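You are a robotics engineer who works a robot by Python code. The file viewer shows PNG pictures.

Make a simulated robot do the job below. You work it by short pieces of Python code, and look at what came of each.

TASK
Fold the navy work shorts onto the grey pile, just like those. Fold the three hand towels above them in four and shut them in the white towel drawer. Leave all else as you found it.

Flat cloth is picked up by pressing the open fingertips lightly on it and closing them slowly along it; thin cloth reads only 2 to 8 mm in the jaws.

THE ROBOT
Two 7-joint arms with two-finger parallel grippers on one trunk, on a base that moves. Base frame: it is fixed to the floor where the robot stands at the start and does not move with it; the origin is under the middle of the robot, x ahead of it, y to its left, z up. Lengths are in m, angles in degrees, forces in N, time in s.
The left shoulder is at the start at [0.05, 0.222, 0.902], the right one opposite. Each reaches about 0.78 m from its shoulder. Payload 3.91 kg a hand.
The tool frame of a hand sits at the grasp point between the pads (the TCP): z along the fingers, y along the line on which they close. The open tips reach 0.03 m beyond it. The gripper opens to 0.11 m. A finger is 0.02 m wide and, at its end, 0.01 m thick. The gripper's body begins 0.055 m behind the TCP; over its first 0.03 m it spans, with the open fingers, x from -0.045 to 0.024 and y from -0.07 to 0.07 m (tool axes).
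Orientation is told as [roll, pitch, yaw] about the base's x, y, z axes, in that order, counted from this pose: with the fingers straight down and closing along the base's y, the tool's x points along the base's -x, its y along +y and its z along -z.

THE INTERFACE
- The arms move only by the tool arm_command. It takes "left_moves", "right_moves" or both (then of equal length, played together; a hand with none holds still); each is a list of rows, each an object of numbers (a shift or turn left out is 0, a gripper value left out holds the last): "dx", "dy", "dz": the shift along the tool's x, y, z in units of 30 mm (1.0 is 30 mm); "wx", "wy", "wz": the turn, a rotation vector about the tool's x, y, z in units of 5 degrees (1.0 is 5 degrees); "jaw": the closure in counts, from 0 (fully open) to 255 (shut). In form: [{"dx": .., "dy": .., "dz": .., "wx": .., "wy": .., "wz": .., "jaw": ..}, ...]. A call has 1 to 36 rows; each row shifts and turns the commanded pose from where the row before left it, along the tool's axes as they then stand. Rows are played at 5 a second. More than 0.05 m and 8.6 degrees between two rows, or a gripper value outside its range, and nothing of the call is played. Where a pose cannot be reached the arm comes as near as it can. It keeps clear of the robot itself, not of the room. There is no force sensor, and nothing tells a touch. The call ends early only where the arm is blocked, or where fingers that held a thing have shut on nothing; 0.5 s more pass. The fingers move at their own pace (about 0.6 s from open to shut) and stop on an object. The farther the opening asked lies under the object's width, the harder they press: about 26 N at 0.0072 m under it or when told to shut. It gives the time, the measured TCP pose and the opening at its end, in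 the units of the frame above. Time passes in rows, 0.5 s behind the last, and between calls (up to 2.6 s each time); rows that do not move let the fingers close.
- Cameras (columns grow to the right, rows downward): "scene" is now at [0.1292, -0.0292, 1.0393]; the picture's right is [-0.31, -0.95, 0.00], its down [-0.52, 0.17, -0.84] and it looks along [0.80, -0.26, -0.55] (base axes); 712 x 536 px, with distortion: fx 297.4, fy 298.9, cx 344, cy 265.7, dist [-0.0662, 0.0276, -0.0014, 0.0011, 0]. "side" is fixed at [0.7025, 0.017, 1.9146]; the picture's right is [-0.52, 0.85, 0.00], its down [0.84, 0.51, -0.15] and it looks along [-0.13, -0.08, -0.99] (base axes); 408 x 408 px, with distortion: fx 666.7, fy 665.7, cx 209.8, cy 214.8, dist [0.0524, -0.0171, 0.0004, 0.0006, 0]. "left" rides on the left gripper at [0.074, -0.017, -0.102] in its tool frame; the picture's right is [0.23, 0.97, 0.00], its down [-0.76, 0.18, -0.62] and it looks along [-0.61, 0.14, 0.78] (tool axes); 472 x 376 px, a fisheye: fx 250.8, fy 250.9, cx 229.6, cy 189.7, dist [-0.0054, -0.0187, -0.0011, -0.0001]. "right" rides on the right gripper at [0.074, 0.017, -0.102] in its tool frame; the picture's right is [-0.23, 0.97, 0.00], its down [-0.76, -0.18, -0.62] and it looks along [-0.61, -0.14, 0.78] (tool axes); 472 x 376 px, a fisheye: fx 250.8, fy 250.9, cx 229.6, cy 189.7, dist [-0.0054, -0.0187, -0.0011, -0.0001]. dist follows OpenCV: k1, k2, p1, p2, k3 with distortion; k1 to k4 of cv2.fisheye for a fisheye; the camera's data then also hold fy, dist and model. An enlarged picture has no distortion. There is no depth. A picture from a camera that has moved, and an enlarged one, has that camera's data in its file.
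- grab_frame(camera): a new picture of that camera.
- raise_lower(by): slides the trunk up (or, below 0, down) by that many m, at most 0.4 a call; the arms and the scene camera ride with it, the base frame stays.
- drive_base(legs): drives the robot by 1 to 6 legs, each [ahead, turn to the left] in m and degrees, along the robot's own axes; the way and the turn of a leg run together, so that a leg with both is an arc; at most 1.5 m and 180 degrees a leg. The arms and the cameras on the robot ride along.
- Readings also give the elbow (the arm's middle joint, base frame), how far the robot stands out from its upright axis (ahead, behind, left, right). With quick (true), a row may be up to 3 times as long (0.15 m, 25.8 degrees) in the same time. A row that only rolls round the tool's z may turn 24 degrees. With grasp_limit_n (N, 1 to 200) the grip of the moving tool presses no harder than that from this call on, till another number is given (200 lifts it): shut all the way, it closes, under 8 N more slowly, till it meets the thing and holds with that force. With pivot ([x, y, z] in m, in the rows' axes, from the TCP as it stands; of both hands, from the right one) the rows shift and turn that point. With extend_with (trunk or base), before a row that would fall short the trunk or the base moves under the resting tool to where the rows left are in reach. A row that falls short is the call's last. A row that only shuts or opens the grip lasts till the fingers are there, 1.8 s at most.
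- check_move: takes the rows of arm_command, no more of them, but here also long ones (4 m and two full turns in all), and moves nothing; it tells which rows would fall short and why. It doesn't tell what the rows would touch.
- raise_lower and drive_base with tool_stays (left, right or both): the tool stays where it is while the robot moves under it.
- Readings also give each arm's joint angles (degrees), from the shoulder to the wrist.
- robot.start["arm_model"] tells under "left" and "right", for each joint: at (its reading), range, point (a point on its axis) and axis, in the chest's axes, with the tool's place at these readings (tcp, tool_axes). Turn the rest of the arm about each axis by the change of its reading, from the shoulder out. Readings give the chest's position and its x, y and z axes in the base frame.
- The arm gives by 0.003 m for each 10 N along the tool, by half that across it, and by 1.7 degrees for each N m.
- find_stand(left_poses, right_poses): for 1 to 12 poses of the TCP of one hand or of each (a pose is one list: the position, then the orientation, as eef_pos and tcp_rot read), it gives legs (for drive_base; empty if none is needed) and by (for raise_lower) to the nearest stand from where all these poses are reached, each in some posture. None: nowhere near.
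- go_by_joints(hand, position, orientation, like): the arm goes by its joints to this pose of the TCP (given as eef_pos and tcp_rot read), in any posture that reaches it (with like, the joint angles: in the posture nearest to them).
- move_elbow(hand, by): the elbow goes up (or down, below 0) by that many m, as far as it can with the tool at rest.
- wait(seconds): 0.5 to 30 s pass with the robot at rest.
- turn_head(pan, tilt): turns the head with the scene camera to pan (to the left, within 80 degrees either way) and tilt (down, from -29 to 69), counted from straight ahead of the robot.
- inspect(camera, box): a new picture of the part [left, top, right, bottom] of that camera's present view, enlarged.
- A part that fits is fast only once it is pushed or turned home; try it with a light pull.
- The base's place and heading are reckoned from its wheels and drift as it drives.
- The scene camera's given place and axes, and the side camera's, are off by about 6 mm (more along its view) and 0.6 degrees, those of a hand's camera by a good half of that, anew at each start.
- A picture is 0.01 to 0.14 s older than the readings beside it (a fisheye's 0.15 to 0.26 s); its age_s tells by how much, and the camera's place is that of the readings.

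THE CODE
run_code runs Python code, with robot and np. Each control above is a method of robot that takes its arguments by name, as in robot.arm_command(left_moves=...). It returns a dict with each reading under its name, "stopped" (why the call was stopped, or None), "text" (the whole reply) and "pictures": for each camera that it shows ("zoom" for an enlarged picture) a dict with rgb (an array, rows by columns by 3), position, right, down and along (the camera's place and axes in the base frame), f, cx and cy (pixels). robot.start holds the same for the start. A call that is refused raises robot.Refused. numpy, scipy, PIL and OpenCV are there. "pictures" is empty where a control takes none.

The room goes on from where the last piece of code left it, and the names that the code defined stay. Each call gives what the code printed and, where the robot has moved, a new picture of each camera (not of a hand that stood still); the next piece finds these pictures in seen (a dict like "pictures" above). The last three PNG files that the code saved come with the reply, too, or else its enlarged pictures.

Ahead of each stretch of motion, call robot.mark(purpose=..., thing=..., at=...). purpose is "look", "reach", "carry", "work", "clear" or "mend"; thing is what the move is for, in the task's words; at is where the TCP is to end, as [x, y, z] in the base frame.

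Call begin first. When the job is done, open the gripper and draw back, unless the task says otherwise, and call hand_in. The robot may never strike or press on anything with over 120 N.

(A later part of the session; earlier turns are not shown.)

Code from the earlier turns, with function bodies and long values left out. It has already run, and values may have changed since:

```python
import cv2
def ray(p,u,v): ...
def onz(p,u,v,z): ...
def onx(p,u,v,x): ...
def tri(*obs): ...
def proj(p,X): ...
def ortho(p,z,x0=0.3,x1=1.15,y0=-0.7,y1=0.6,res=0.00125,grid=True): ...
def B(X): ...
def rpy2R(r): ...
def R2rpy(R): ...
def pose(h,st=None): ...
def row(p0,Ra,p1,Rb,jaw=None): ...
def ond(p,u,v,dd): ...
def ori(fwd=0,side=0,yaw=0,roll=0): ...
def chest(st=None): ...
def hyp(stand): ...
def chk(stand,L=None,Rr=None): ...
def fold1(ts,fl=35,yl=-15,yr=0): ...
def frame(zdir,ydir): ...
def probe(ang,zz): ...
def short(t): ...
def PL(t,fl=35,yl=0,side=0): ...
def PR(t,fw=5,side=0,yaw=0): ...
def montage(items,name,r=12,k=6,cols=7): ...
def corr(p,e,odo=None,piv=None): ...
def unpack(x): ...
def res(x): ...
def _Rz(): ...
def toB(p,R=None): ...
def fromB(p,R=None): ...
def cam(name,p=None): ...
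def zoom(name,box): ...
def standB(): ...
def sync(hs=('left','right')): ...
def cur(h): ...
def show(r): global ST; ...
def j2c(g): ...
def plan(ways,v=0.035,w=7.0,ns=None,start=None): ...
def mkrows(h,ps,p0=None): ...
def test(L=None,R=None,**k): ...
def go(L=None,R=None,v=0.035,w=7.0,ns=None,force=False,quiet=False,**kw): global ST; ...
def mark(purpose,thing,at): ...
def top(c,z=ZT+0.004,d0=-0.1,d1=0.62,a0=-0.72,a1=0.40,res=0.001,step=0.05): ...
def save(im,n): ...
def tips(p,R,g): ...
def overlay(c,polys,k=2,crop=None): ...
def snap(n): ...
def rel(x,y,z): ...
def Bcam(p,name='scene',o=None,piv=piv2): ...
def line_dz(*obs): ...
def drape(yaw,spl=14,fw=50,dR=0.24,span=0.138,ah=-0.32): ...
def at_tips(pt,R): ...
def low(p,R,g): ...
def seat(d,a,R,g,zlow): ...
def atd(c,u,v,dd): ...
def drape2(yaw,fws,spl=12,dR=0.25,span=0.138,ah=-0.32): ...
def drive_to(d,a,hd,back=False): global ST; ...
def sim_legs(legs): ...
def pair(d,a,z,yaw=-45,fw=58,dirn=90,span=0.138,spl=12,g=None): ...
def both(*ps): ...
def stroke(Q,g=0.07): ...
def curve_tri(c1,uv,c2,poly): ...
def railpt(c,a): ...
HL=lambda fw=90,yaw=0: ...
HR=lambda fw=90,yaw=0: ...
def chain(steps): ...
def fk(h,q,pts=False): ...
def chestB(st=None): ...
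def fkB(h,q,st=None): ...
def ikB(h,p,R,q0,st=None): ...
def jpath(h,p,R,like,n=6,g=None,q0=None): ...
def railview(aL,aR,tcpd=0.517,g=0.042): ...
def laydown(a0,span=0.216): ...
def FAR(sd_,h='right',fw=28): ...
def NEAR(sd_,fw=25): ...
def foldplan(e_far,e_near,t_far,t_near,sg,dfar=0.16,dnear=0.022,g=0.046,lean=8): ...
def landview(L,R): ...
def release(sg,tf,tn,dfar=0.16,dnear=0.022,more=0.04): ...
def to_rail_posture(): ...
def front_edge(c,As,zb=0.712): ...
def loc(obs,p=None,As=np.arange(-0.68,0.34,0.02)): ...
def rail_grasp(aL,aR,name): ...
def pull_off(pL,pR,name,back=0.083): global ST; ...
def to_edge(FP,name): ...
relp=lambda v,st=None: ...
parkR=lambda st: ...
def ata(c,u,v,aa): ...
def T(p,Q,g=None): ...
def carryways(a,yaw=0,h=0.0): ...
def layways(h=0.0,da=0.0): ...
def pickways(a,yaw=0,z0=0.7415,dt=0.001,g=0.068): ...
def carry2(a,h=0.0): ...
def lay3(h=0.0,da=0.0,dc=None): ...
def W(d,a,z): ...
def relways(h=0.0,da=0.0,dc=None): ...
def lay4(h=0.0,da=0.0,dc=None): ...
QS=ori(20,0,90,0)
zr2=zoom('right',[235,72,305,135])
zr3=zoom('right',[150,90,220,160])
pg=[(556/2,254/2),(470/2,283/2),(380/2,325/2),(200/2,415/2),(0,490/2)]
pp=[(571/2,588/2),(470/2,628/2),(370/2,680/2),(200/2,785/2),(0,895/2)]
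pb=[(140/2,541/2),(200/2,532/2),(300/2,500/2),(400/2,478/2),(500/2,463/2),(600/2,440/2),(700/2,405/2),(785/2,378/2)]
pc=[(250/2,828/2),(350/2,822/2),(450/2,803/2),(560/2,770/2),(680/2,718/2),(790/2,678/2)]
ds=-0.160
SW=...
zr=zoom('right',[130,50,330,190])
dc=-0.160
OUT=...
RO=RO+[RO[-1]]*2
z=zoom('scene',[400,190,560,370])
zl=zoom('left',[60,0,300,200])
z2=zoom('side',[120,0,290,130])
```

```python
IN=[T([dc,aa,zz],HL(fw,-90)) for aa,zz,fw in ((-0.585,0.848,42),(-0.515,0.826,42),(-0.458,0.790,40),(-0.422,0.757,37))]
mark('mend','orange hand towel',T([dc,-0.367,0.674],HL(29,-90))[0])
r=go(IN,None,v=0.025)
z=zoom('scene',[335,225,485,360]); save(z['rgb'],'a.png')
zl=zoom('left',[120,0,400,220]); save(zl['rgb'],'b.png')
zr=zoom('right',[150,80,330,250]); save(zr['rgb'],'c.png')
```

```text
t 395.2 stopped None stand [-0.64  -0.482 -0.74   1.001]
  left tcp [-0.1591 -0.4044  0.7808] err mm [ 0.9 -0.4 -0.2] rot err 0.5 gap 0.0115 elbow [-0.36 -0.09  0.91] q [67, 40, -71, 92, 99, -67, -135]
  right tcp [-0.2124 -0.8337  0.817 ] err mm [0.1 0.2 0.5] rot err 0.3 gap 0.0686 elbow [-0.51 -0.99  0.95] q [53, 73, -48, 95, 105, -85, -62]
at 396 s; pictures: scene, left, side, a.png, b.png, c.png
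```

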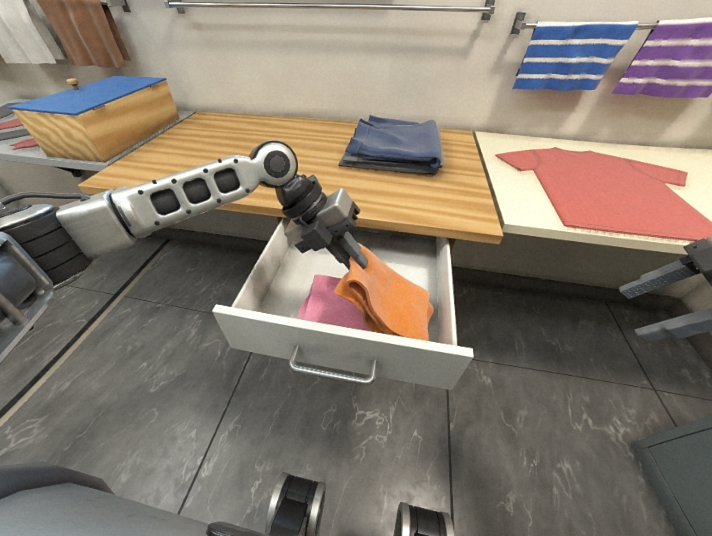

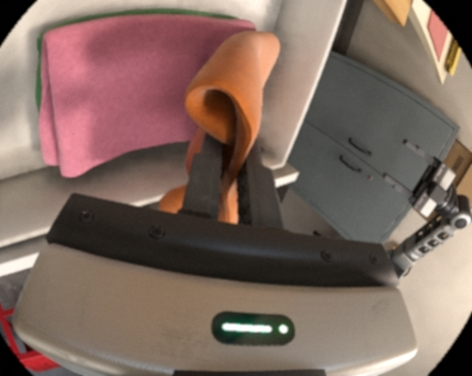

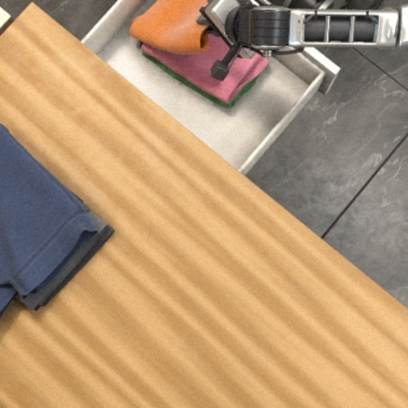

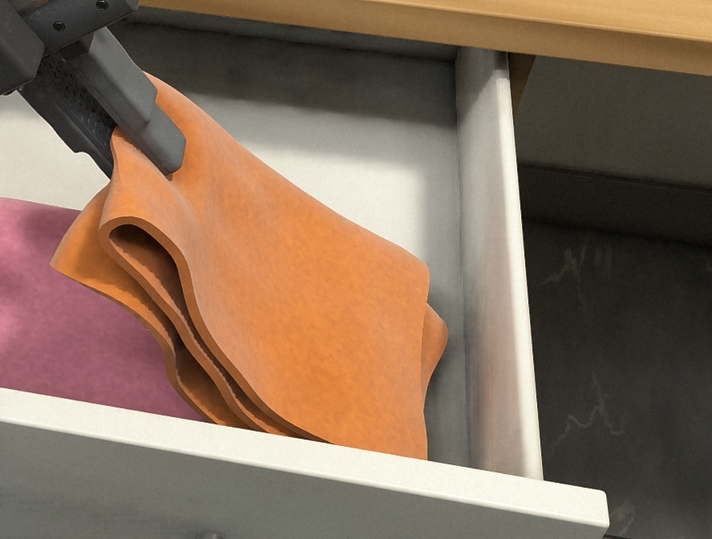

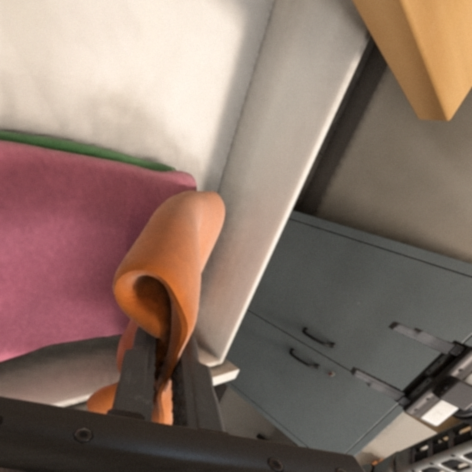

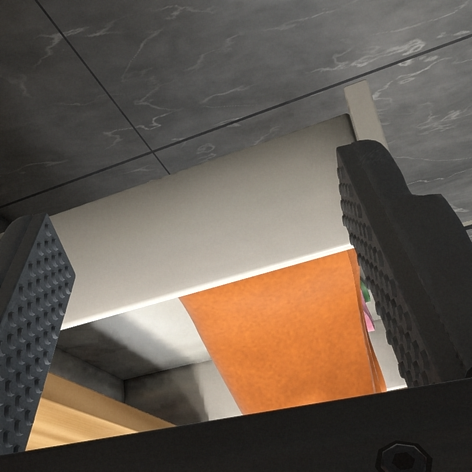

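```python
IN=[T([dc,aa,zz],HL(fw,-90)) for aa,zz,fw in ((-0.394,0.718,33),(-0.368,0.674,29))]
r=go(IN,None,v=0.025)
z=zoom('scene',[305,245,455,360]); save(z['rgb'],'a.png')
z2=zoom('side',[120,0,290,130]); save(z2['rgb'],'b.png')
```

```text
t 397.4 stopped None stand [-0.64  -0.482 -0.745  1.001]
  left tcp [-0.1596 -0.3541  0.6997] err mm [ 0.4 -0.6 -0.5] rot err 0.1 gap 0.0115 elbow [-0.38 -0.08  0.9 ] q [62, 43, -74, 88, 92, -66, -142]
  right tcp [-0.2124 -0.8337  0.817 ] err mm [0.1 0.2 0.5] rot err 0.3 gap 0.0686 elbow [-0.51 -0.99  0.95] q [53, 73, -48, 95, 105, -85, -62]
at 398 s; pictures: scene, left, side, a.png, b.png
```

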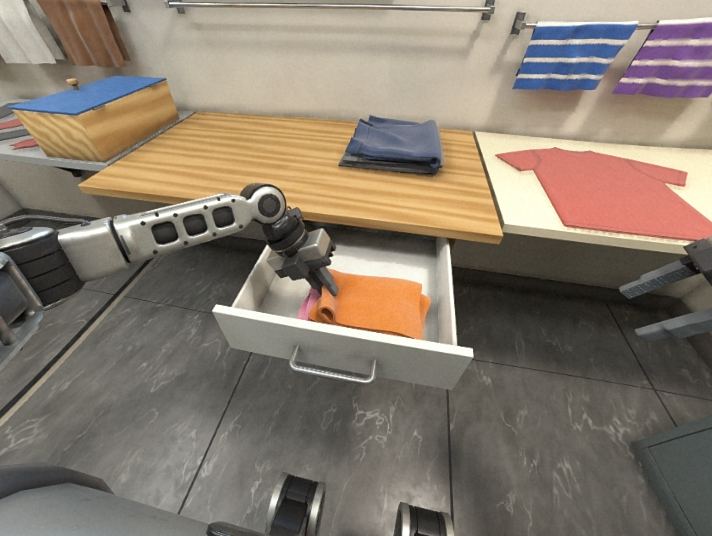

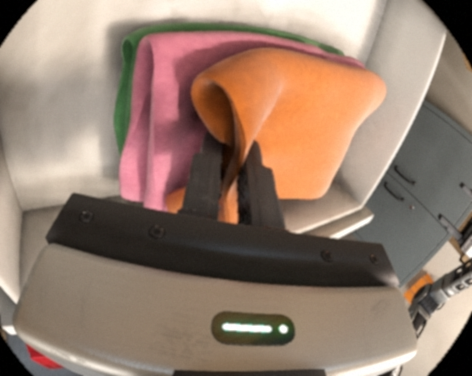

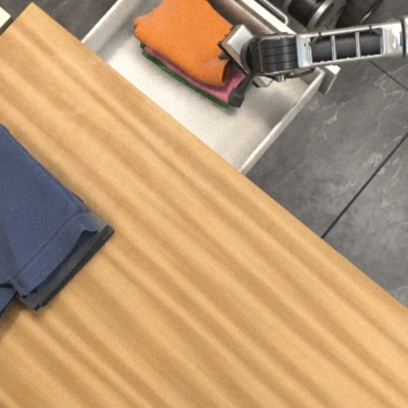

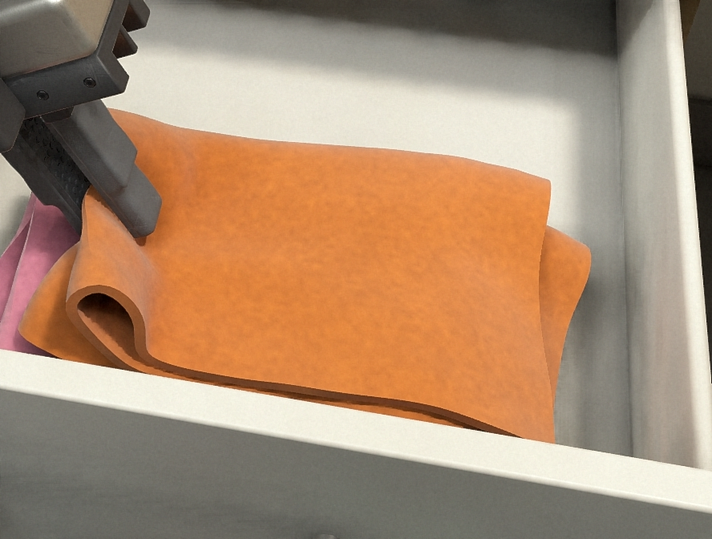

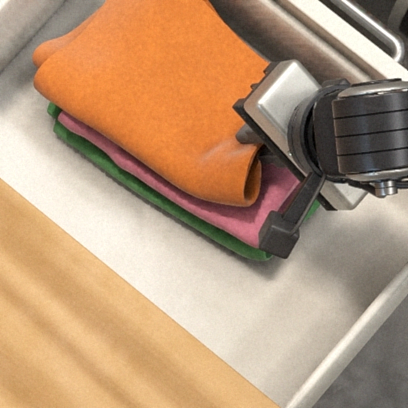

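```python
zh_=zoom('scene',[270,325,400,400]); 
bar0=np.array([-0.3125,-0.402,0.6445])
save(overlay(zh_,[(np.array([bar0+[0,-0.07,0],bar0+[0,0.07,0]]),(255,0,0))],k=1),'a.png')
def QP(fw): return ori(fw,0,0,180)
def onbar(bd,fw,gap=0.0,dz=0.0,g=0.02,a=-0.402):
    Q=QP(fw); c=np.array([bd,a,0.6445+dz])
    # finger side (+x, 0.009 from the centre) touches the bar (r=0.006) 0.016 above the tips
    tp_=c-Q[:,0]*(0.009+0.006)+Q[:,2]*0.016-np.array([gap,0,0])
    return T(tp_,Q,g)
print(QP(25).round(2))
REL=[T([dc,-0.367,0.675],HL(29,-90),0.028),T([dc,-0.339,0.712],HL(29,-90),0.030),T([-0.19,-0.335,0.765],ori(10,-20,0,180),0.03),T([-0.29,-0.37,0.765],ori(18,-6,0,180),0.02)]
print((HL(29,-90)-ori(0,-29,0,180)).round(3))
for f0 in (15,20,25,30):
    AP=[onbar(-0.3125,f0,0.02,0.05),onbar(-0.3125,f0,0.012)]
    PU=[onbar(-0.25,f0+4),onbar(-0.15,f0+12),onbar(-0.04,42),onbar(-0.0225,43)]
    print(f0,test(REL+AP,None),test(REL+AP+PU,None))
```

```text
[[ 0.91  0.    0.42]
 [ 0.   -1.    0.  ]
 [ 0.42  0.   -0.91]]
[[ 0.  0.  0.]
 [ 0.  0.  0.]
 [-0. -0.  0.]]
15 (15, 'OK') (26, 'OK')
20 (15, 'OK') (26, 'OK')
25 (15, 'OK') (26, 'OK')
30 (15, 'OK') (26, 'OK')
at 398 s; pictures: scene, side, a.png
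```

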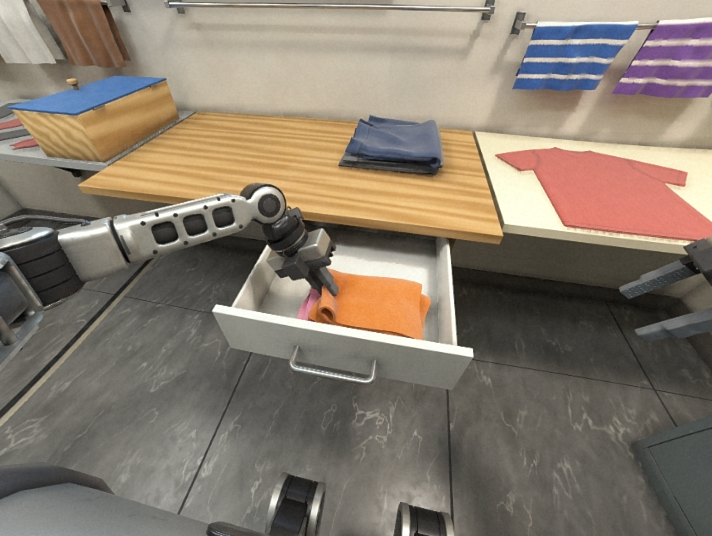

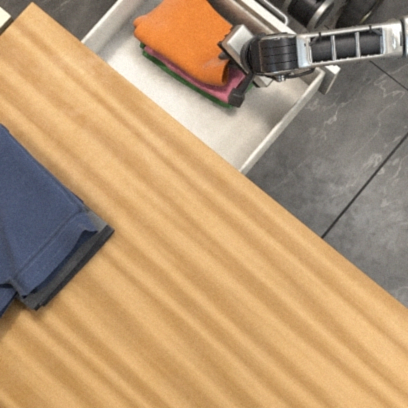

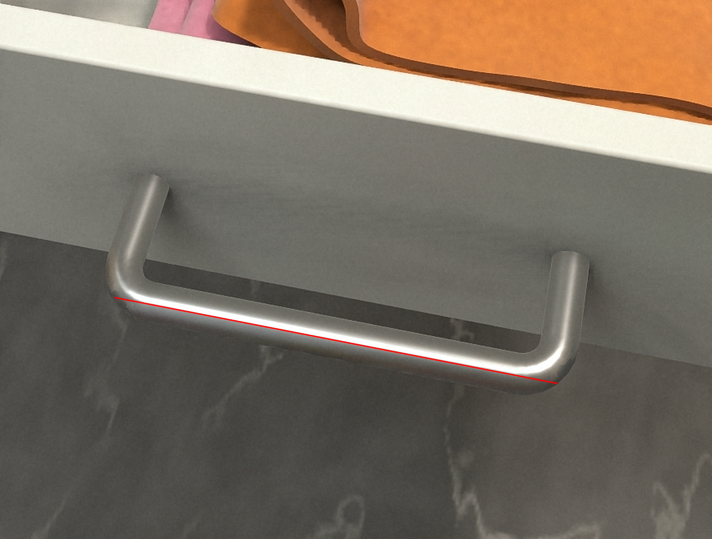

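```python
REL=[T([dc,-0.367,0.675],HL(29,-90),0.028),T([dc,-0.339,0.712],HL(29,-90),0.030),T([-0.19,-0.335,0.765],ori(8,-20,0,180),0.03),T([-0.30,-0.375,0.76],ori(18,-5,0,180),0.022)]
mark('clear','orange hand towel',REL[-1][0])
r=go(REL,None,ns=[2,3,3,4])
z=zoom('scene',[280,235,460,370]); save(z['rgb'],'a.png')
z2=zoom('side',[120,0,290,130]); save(z2['rgb'],'b.png')
zl=zoom('left',[60,0,400,200]); save(zl['rgb'],'c.png')
```

```text
t 400.9 stopped None stand [-0.64  -0.482 -0.74   1.   ]
  left tcp [-0.3089 -0.3728  0.7887] err mm [ 0.3 -0.3  0.3] rot err 0.4 gap 0.0211 elbow [-0.37 -0.07  0.94] q [75, 45, -83, 139, 62, -92, -86]
  right tcp [-0.2124 -0.8336  0.817 ] err mm [0.  0.3 0.5] rot err 0.2 gap 0.0686 elbow [-0.51 -0.99  0.95] q [54, 73, -48, 95, 105, -85, -62]
at 401 s; pictures: scene, left, side, a.png, b.png, c.png
```

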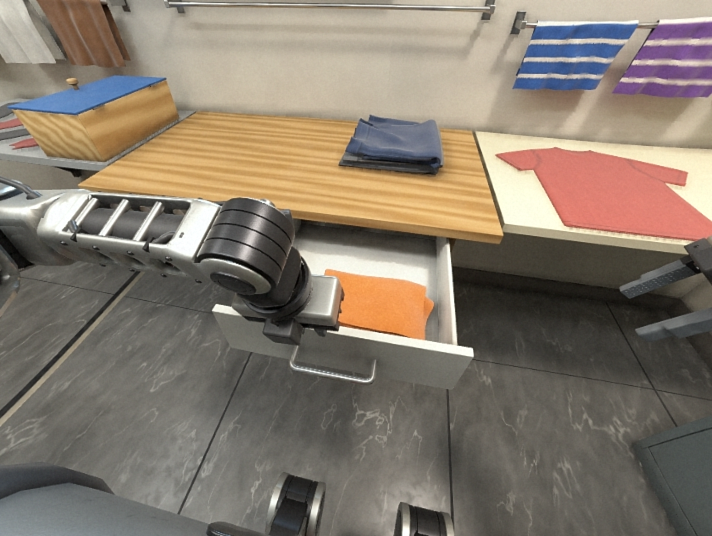

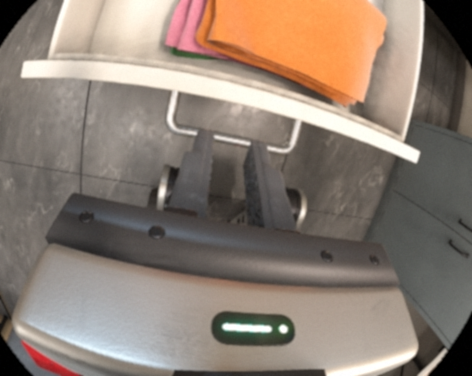

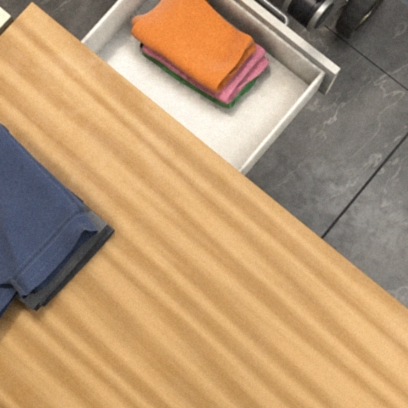

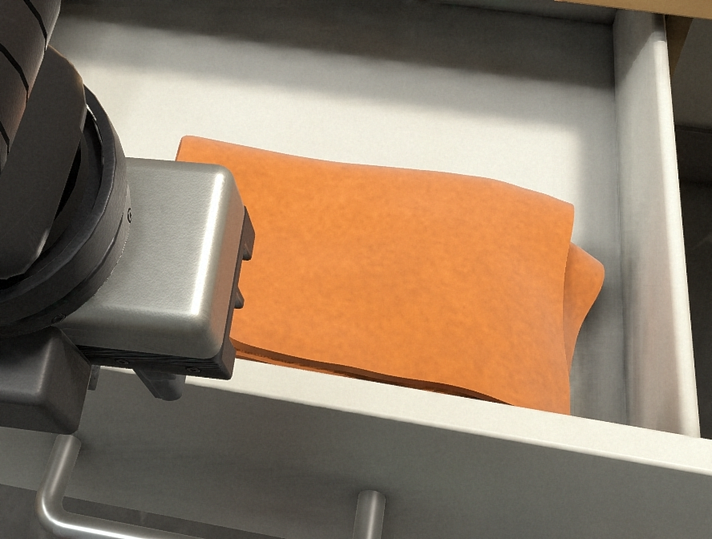

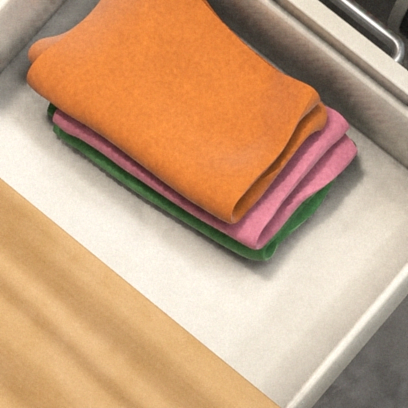

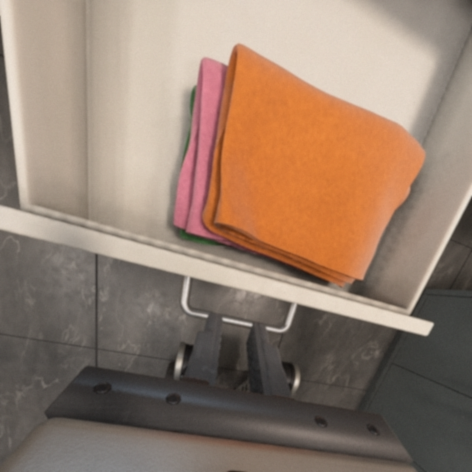

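```python
print('far-left top',tri((z,185,137),(z2,230,212),(zl,239,45)))
print('near-left top',tri((z2,319,97),(zl,215,222)))
print('far-right top',tri((z,573,204),(zl,420,148),(z2,33,70)))
print('B far-right',tri((z,603,268),(z2,33,48)))
pn=[(215,222),(250,238),(290,256),(330,270),(363,279)]
for uv in [(240,345),(300,358),(360,370),(420,381),(480,393),(520,405)]: print('near edge',curve_tri(z,uv,zl,pn))
zb=zoom('scene',[400,205,490,275]); save(zb['rgb'],'a.png')
zr=zoom('right',[90,110,330,290]); save(cv2.resize(zr['rgb'],None,fx=2,fy=2,interpolation=cv2.INTER_CUBIC),'b.png')
zl2=zoom('left',[150,0,400,120]); save(cv2.resize(zl2['rgb'],None,fx=2,fy=2,interpolation=cv2.INTER_CUBIC),'c.png')
```

```text
far-left top (array([-0.1031, -0.3458,  0.6778]), [0.0015, 0.0014, 0.0008])
near-left top (array([-0.2206, -0.3492,  0.6874]), [0.0003, 0.0003])
far-right top (array([-0.0955, -0.5508,  0.66  ]), [0.0045, 0.0049, 0.0026])
B far-right (array([-0.1183, -0.573 ,  0.6391]), [0.0019, 0.0019])
near edge (array([-0.2227, -0.402 ,  0.6702]), 0.0002)
near edge (array([-0.2258, -0.4303,  0.6719]), 0.0002)
near edge (array([-0.228 , -0.4583,  0.6744]), 0.0002)
near edge (array([-0.2291, -0.4853,  0.6751]), 0.0001)
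near edge (array([-0.228 , -0.5123,  0.6719]), 0.0001)
near edge (array([-0.2263, -0.5309,  0.6648]), 0.0002)
at 401 s; pictures: a.png, b.png, c.png
```

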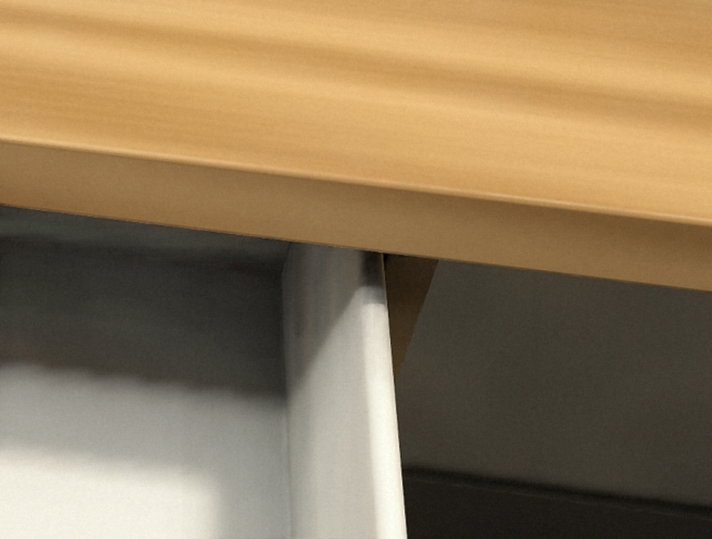

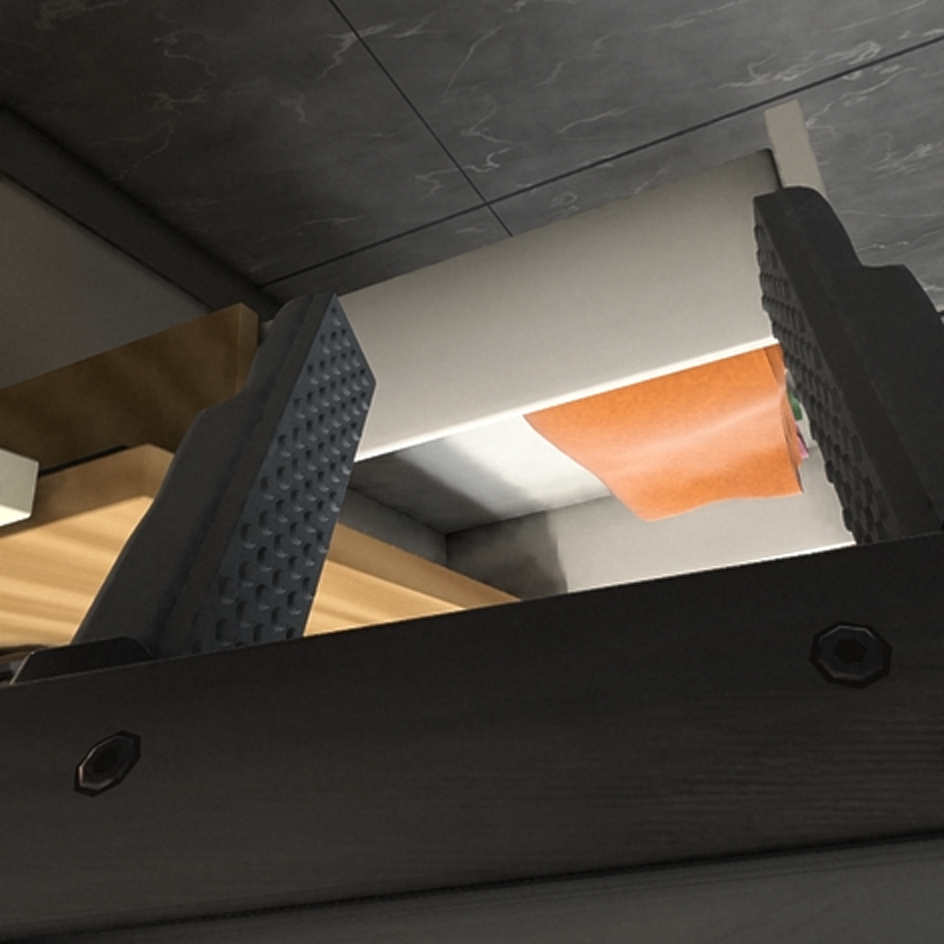

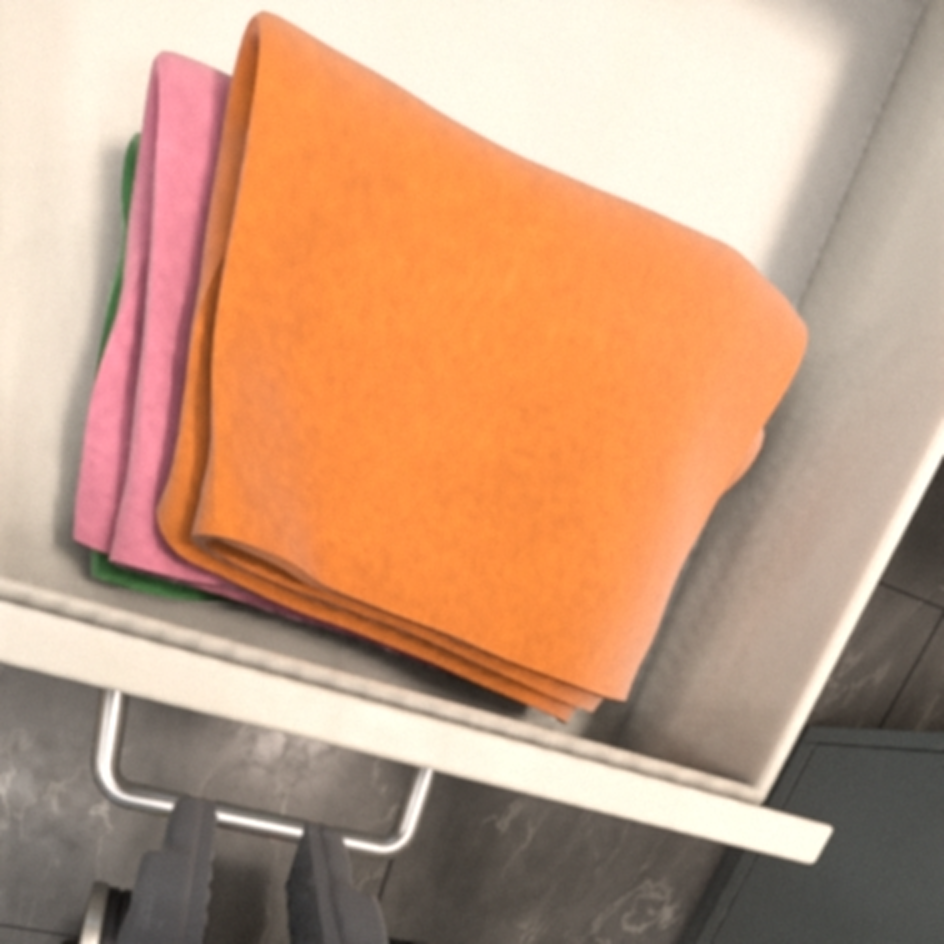

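```python
AP=[onbar(-0.3125,21,0.016,0.055,0.022,a=-0.395),onbar(-0.3125,22,0.008,0,0.022)]
mark('reach','white towel drawer',AP[-1][0])
print(test(AP,None))
r=go(AP,None,ns=[4,3],quiet=True)
PU=[onbar(-0.295,23,g=0.022),onbar(-0.24,27,g=0.022),onbar(-0.15,34,g=0.022),onbar(-0.06,41,g=0.022),onbar(-0.033,43,g=0.022),onbar(-0.022,43,g=0.022)]
mark('work','white towel drawer',PU[-1][0])
r=go(PU,None,ns=[2,3,4,4,2,3])
z=zoom('scene',[260,190,480,300]); save(z['rgb'],'a.png')
zl=zoom('left',[40,0,440,220]); save(cv2.resize(zl['rgb'],None,fx=2,fy=2,interpolation=cv2.INTER_CUBIC),'b.png')
zr=zoom('right',[40,110,260,290]); save(cv2.resize(zr['rgb'],None,fx=2,fy=2,interpolation=cv2.INTER_CUBIC),'c.png')
```

```text
(5, 'OK')
t 406.8 stopped None stand [-0.64  -0.482 -0.745  1.   ]
  left tcp [-0.0414 -0.4025  0.643 ] err mm [ 1.1 -0.5 -1.5] rot err 0.3 gap 0.0211 elbow [-0.32 -0.18  0.89] q [67, 20, -98, 74, 27, -55, -98]
  right tcp [-0.2124 -0.8337  0.817 ] err mm [0.1 0.2 0.5] rot err 0.3 gap 0.0686 elbow [-0.51 -0.99  0.95] q [54, 73, -48, 95, 105, -85, -62]
at 407 s; pictures: scene, left, side, a.png, b.png, c.png
```

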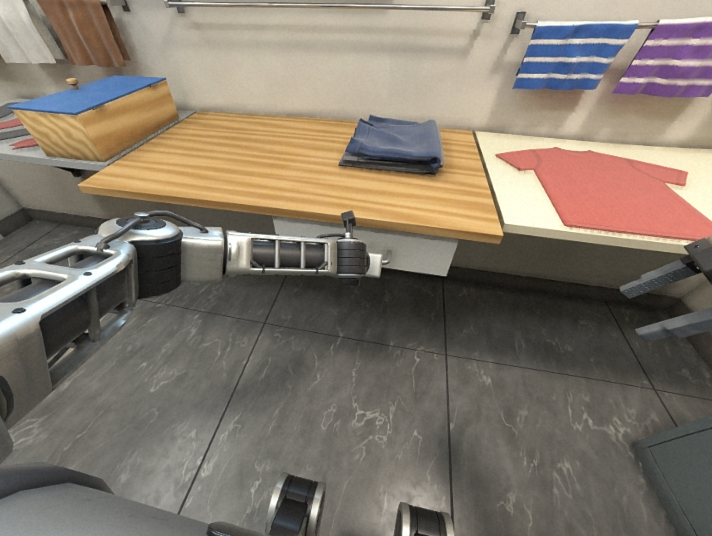

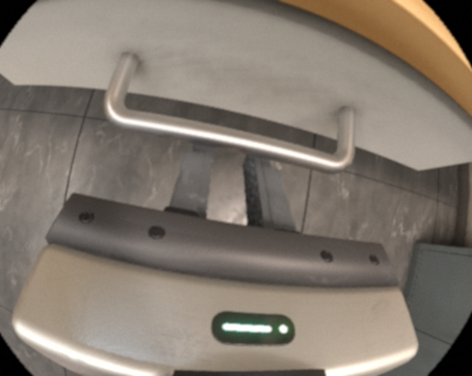

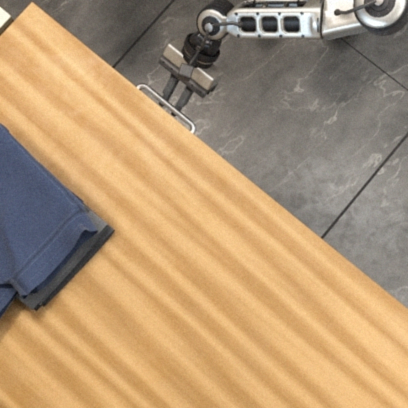

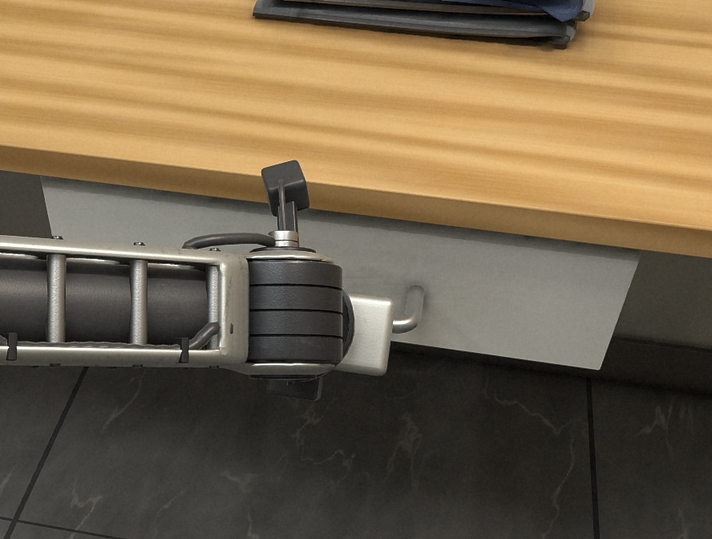

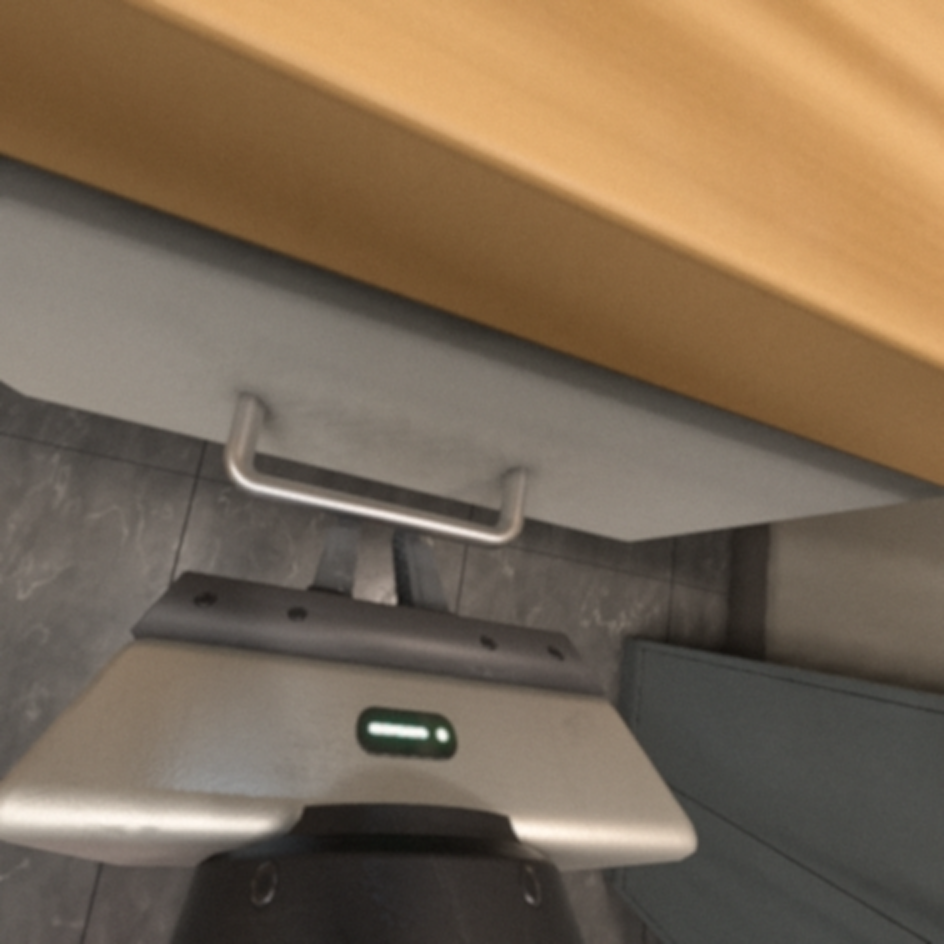

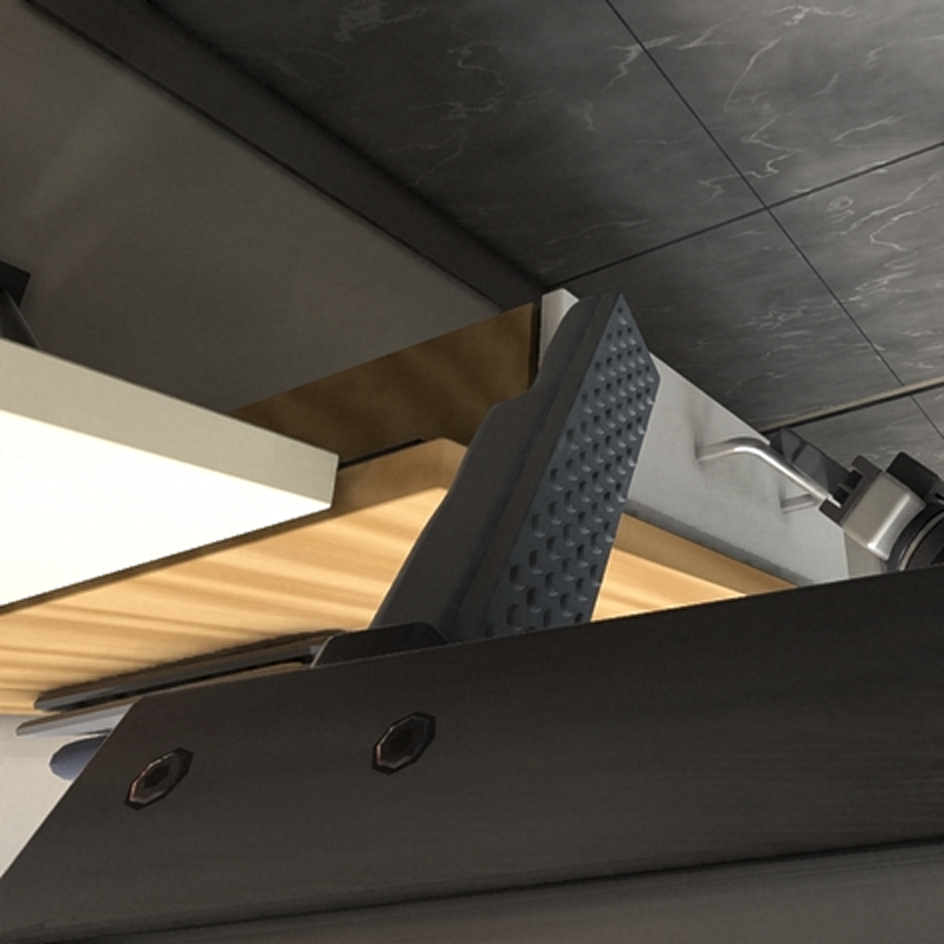

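```python
s0_=robot.start['pictures']['side']['rgb'] if 'pictures' in robot.start else None
now=[robot.grab_frame(camera='side')['pictures']['side']['rgb'].astype(float) for _ in range(4)]
nw=np.mean(now,0).astype(np.uint8)
cr_=lambda im: cv2.resize(im[70:150,125:210],None,fx=7,fy=7,interpolation=cv2.INTER_CUBIC)
save(np.hstack([cr_(s0_),cr_(nw)]),'a.png')
zg_=zoom('right',[250,130,300,190]); save(cv2.resize(zg_['rgb'],None,fx=1.5,fy=1.5,interpolation=cv2.INTER_CUBIC),'b.png')
zd=zoom('side',[125,70,210,150]); save(top(zd,z=0.6445,d0=-0.08,d1=0.03,a0=-0.50,a1=-0.30,res=0.0002,step=0.01),'c.png')
```

```text
at 407 s; pictures: a.png, b.png, c.png
```

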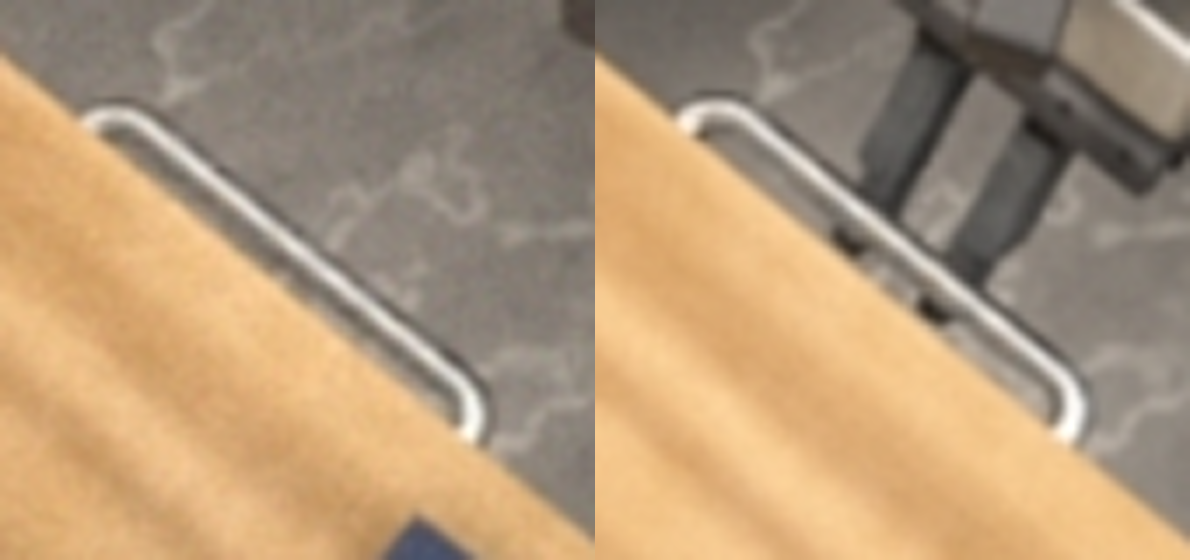

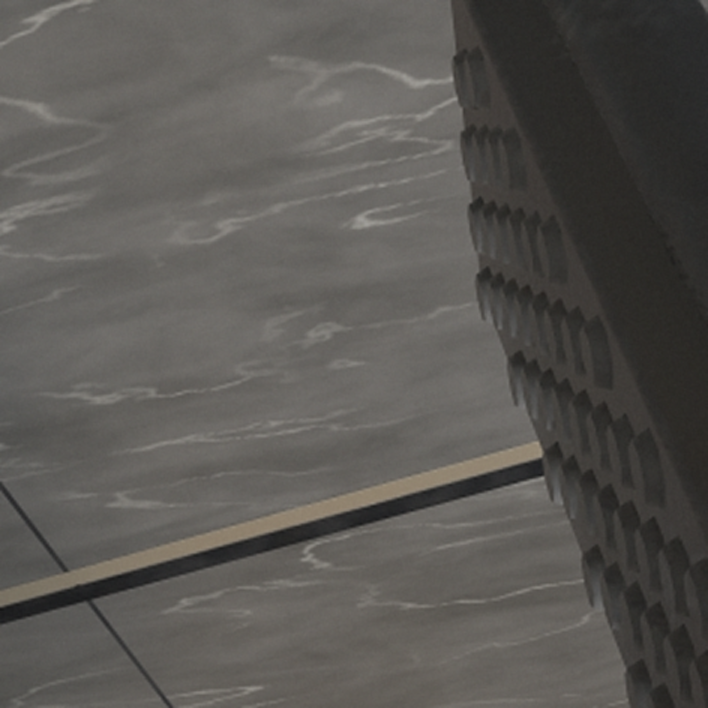

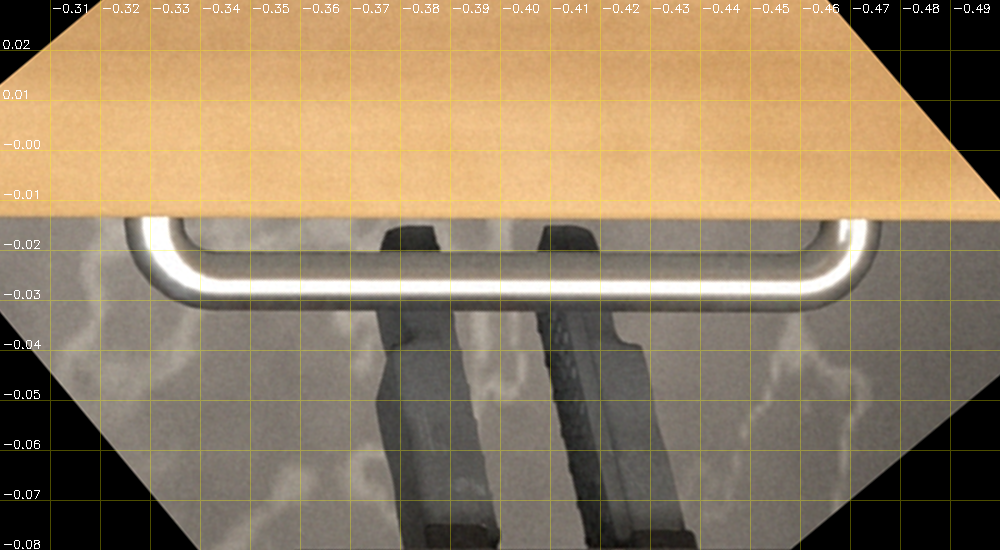

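```python
def barpos(im):
    c=dict(snap('side')); c['rgb']=im
    ds_=np.arange(-0.045,-0.012,0.0002); out=[]
    prof=np.zeros(len(ds_))
    for aa in np.r_[np.arange(-0.372,-0.345,0.002),np.arange(-0.458,-0.432,0.002)]:
        uv=proj(c,np.stack([ds_,np.full(len(ds_),aa),np.full(len(ds_),0.6445)],1)).astype(np.float32)
        prof+=cv2.remap(im[:,:,2].astype(np.float32),uv[:,0][None],uv[:,1][None],cv2.INTER_CUBIC)[0]
    prof-=prof.min(); wgt=np.clip(prof-0.6*prof.max(),0,None)
    return (ds_*wgt).sum()/wgt.sum()
print('start',barpos(s0_),'now',barpos(nw))
r=go([onbar(-0.018,43,g=0.022)],None,ns=[2])
nw=np.mean([robot.grab_frame(camera='side')['pictures']['side']['rgb'].astype(float) for _ in range(4)],0).astype(np.uint8)
print('after',barpos(nw))
```

```text
start -0.02481601076026444 now -0.02733434134469495
t 407.4 stopped None stand [-0.64  -0.482 -0.74   1.   ]
  left tcp [-0.0389 -0.4025  0.643 ] err mm [-0.4 -0.5 -1.5] rot err 0.3 gap 0.0211 elbow [-0.32 -0.18  0.89] q [67, 20, -98, 74, 27, -54, -98]
  right tcp [-0.2124 -0.8337  0.817 ] err mm [0.1 0.2 0.5] rot err 0.3 gap 0.0686 elbow [-0.51 -0.99  0.95] q [54, 73, -48, 95, 105, -85, -62]
after -0.02475773855497777
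at 407 s; pictures: scene, side
```

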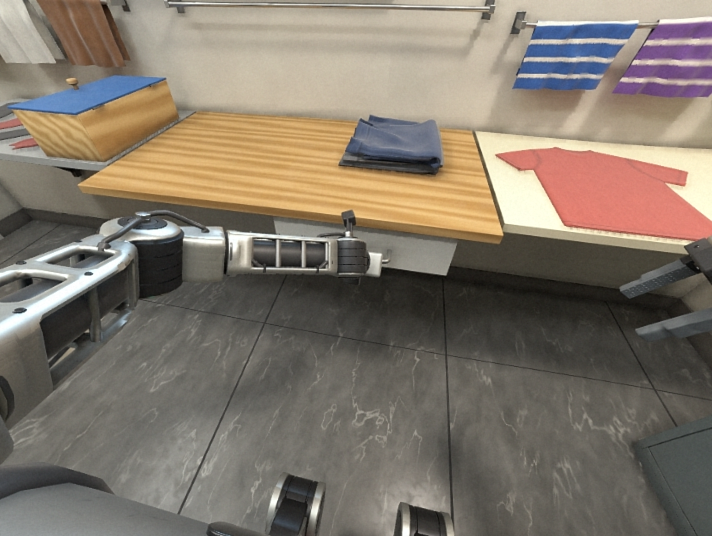

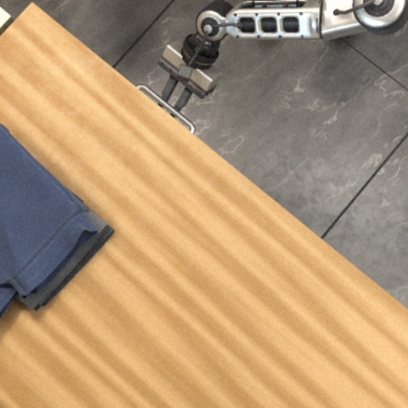

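```python
p0,Q0=cur('left'); pR,QR=cur('right')
BK=[(p0+np.array([-0.045,0,0.008]),Q0,0.03),(p0+np.array([-0.19,0.17,0.11]),ori(38,-8,0,180),0.11)]
RB=[(pR,QR,0.08),(pR,QR,0.11)]
print(test(BK,RB))
mark('clear','white towel drawer',BK[-1][0])
r=go(BK,RB,ns=[2,7])
nw=np.mean([robot.grab_frame(camera='side')['pictures']['side']['rgb'].astype(float) for _ in range(4)],0).astype(np.uint8)
print('bar',barpos(nw),'start',barpos(s0_))
z=zoom('scene',[320,100,470,190]); save(z['rgb'],'a.png')
z2=zoom('side',[0,110,140,330]); save(z2['rgb'],'b.png')
save(np.hstack([robot.start['pictures']['scene']['rgb'],snap('scene')['rgb']]),'c.png')
```

```text
(10, 'OK')
t 410.3 stopped None stand [-0.64  -0.482 -0.74   1.   ]
  left tcp [-0.2271 -0.2324  0.7532] err mm [ 1.4 -0.4 -1.3] rot err 0.3 gap 0.11 elbow [-0.5   0.02  0.97] q [74, 76, -97, 134, 35, -56, -101]
  right tcp [-0.2127 -0.8337  0.8164] err mm [-0.2  0.1 -0.1] rot err 0.2 gap 0.1096 elbow [-0.51 -0.99  0.95] q [53, 73, -48, 95, 105, -85, -62]
bar -0.024814678520664383 start -0.02481601076026444
at 410 s; pictures: scene, right, left, side, a.png, b.png, c.png
```

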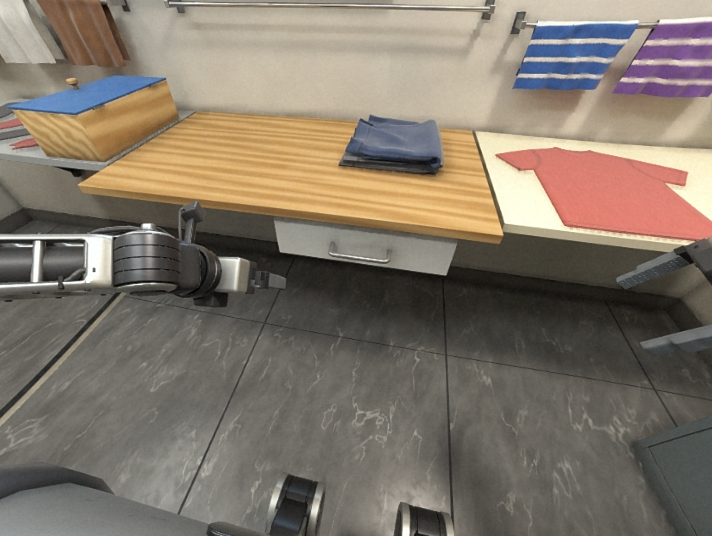

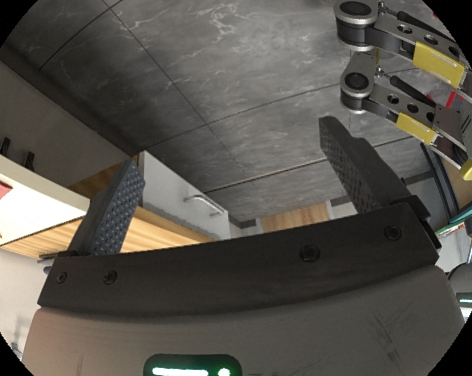

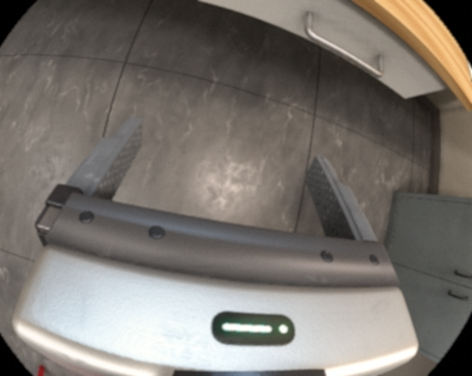

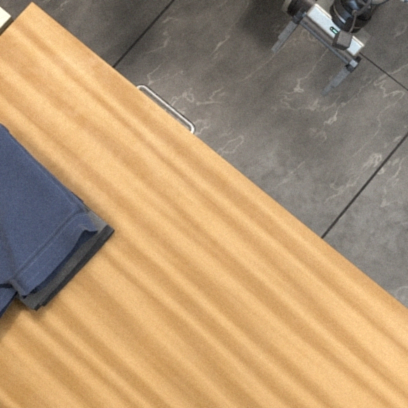

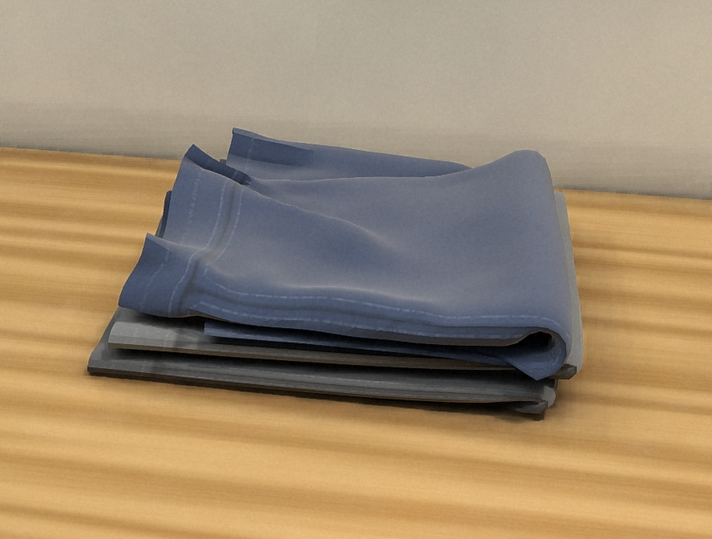

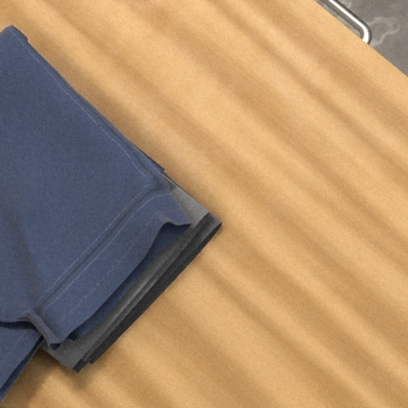

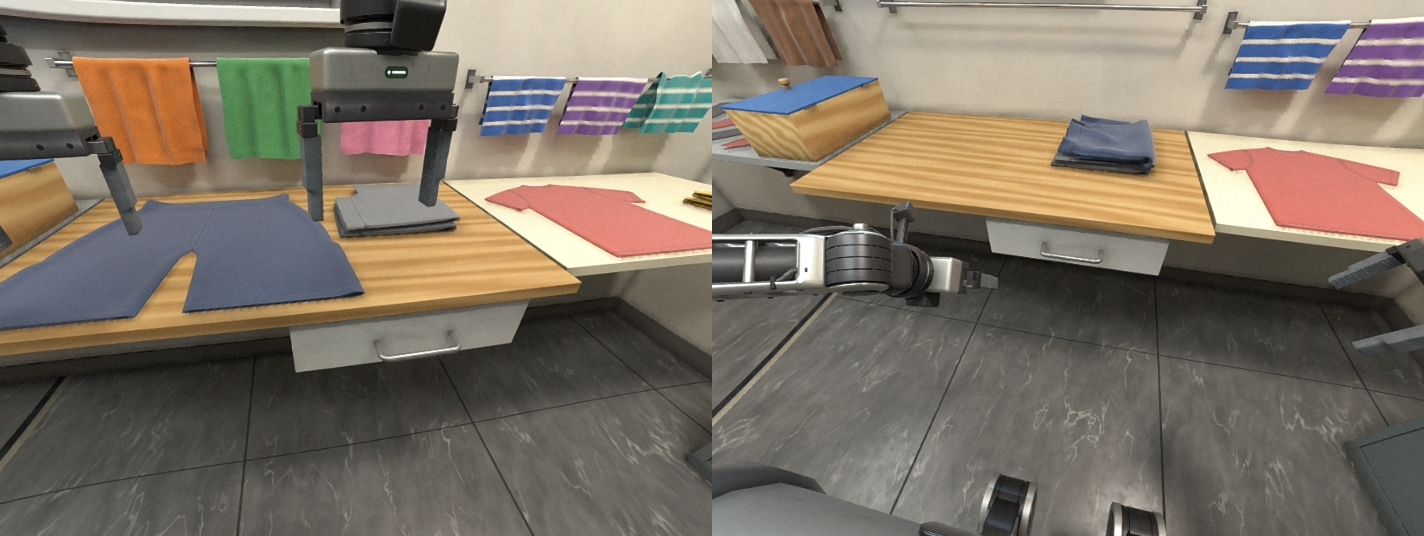

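```python
zA=zoom('scene',[335,108,400,170]); save(zA['rgb'],'a.png')
zB=zoom('side',[0,190,125,325]); save(cv2.resize(zB['rgb'],None,fx=2,fy=2,interpolation=cv2.INTER_CUBIC),'b.png')
save(top(z,z=0.785,d0=0.12,d1=0.62,a0=-0.68,a1=-0.2,res=0.0006),'c.png')
print(tri((z,149,235),(z2,190,224)), tri((z,120,303),(z2,172,193)))
print(tri((z,193,146),(z2,58,343)))
print('pile corner',tri((z,88,368),(z2,222,224)), tri((z,112,335),(z2,208,213)))
```

```text
(array([ 0.2511, -0.322 ,  0.812 ]), [0.0124, 0.0124]) (array([ 0.2339, -0.3339,  0.7874]), [0.0127, 0.0127])
(array([ 0.4031, -0.3327,  0.8128]), [0.0033, 0.0033])
pile corner (array([ 0.23  , -0.3018,  0.7436]), [0.0013, 0.0013]) (array([ 0.2308, -0.3154,  0.7646]), [0.002, 0.002])
at 410 s; pictures: a.png, b.png, c.png
```

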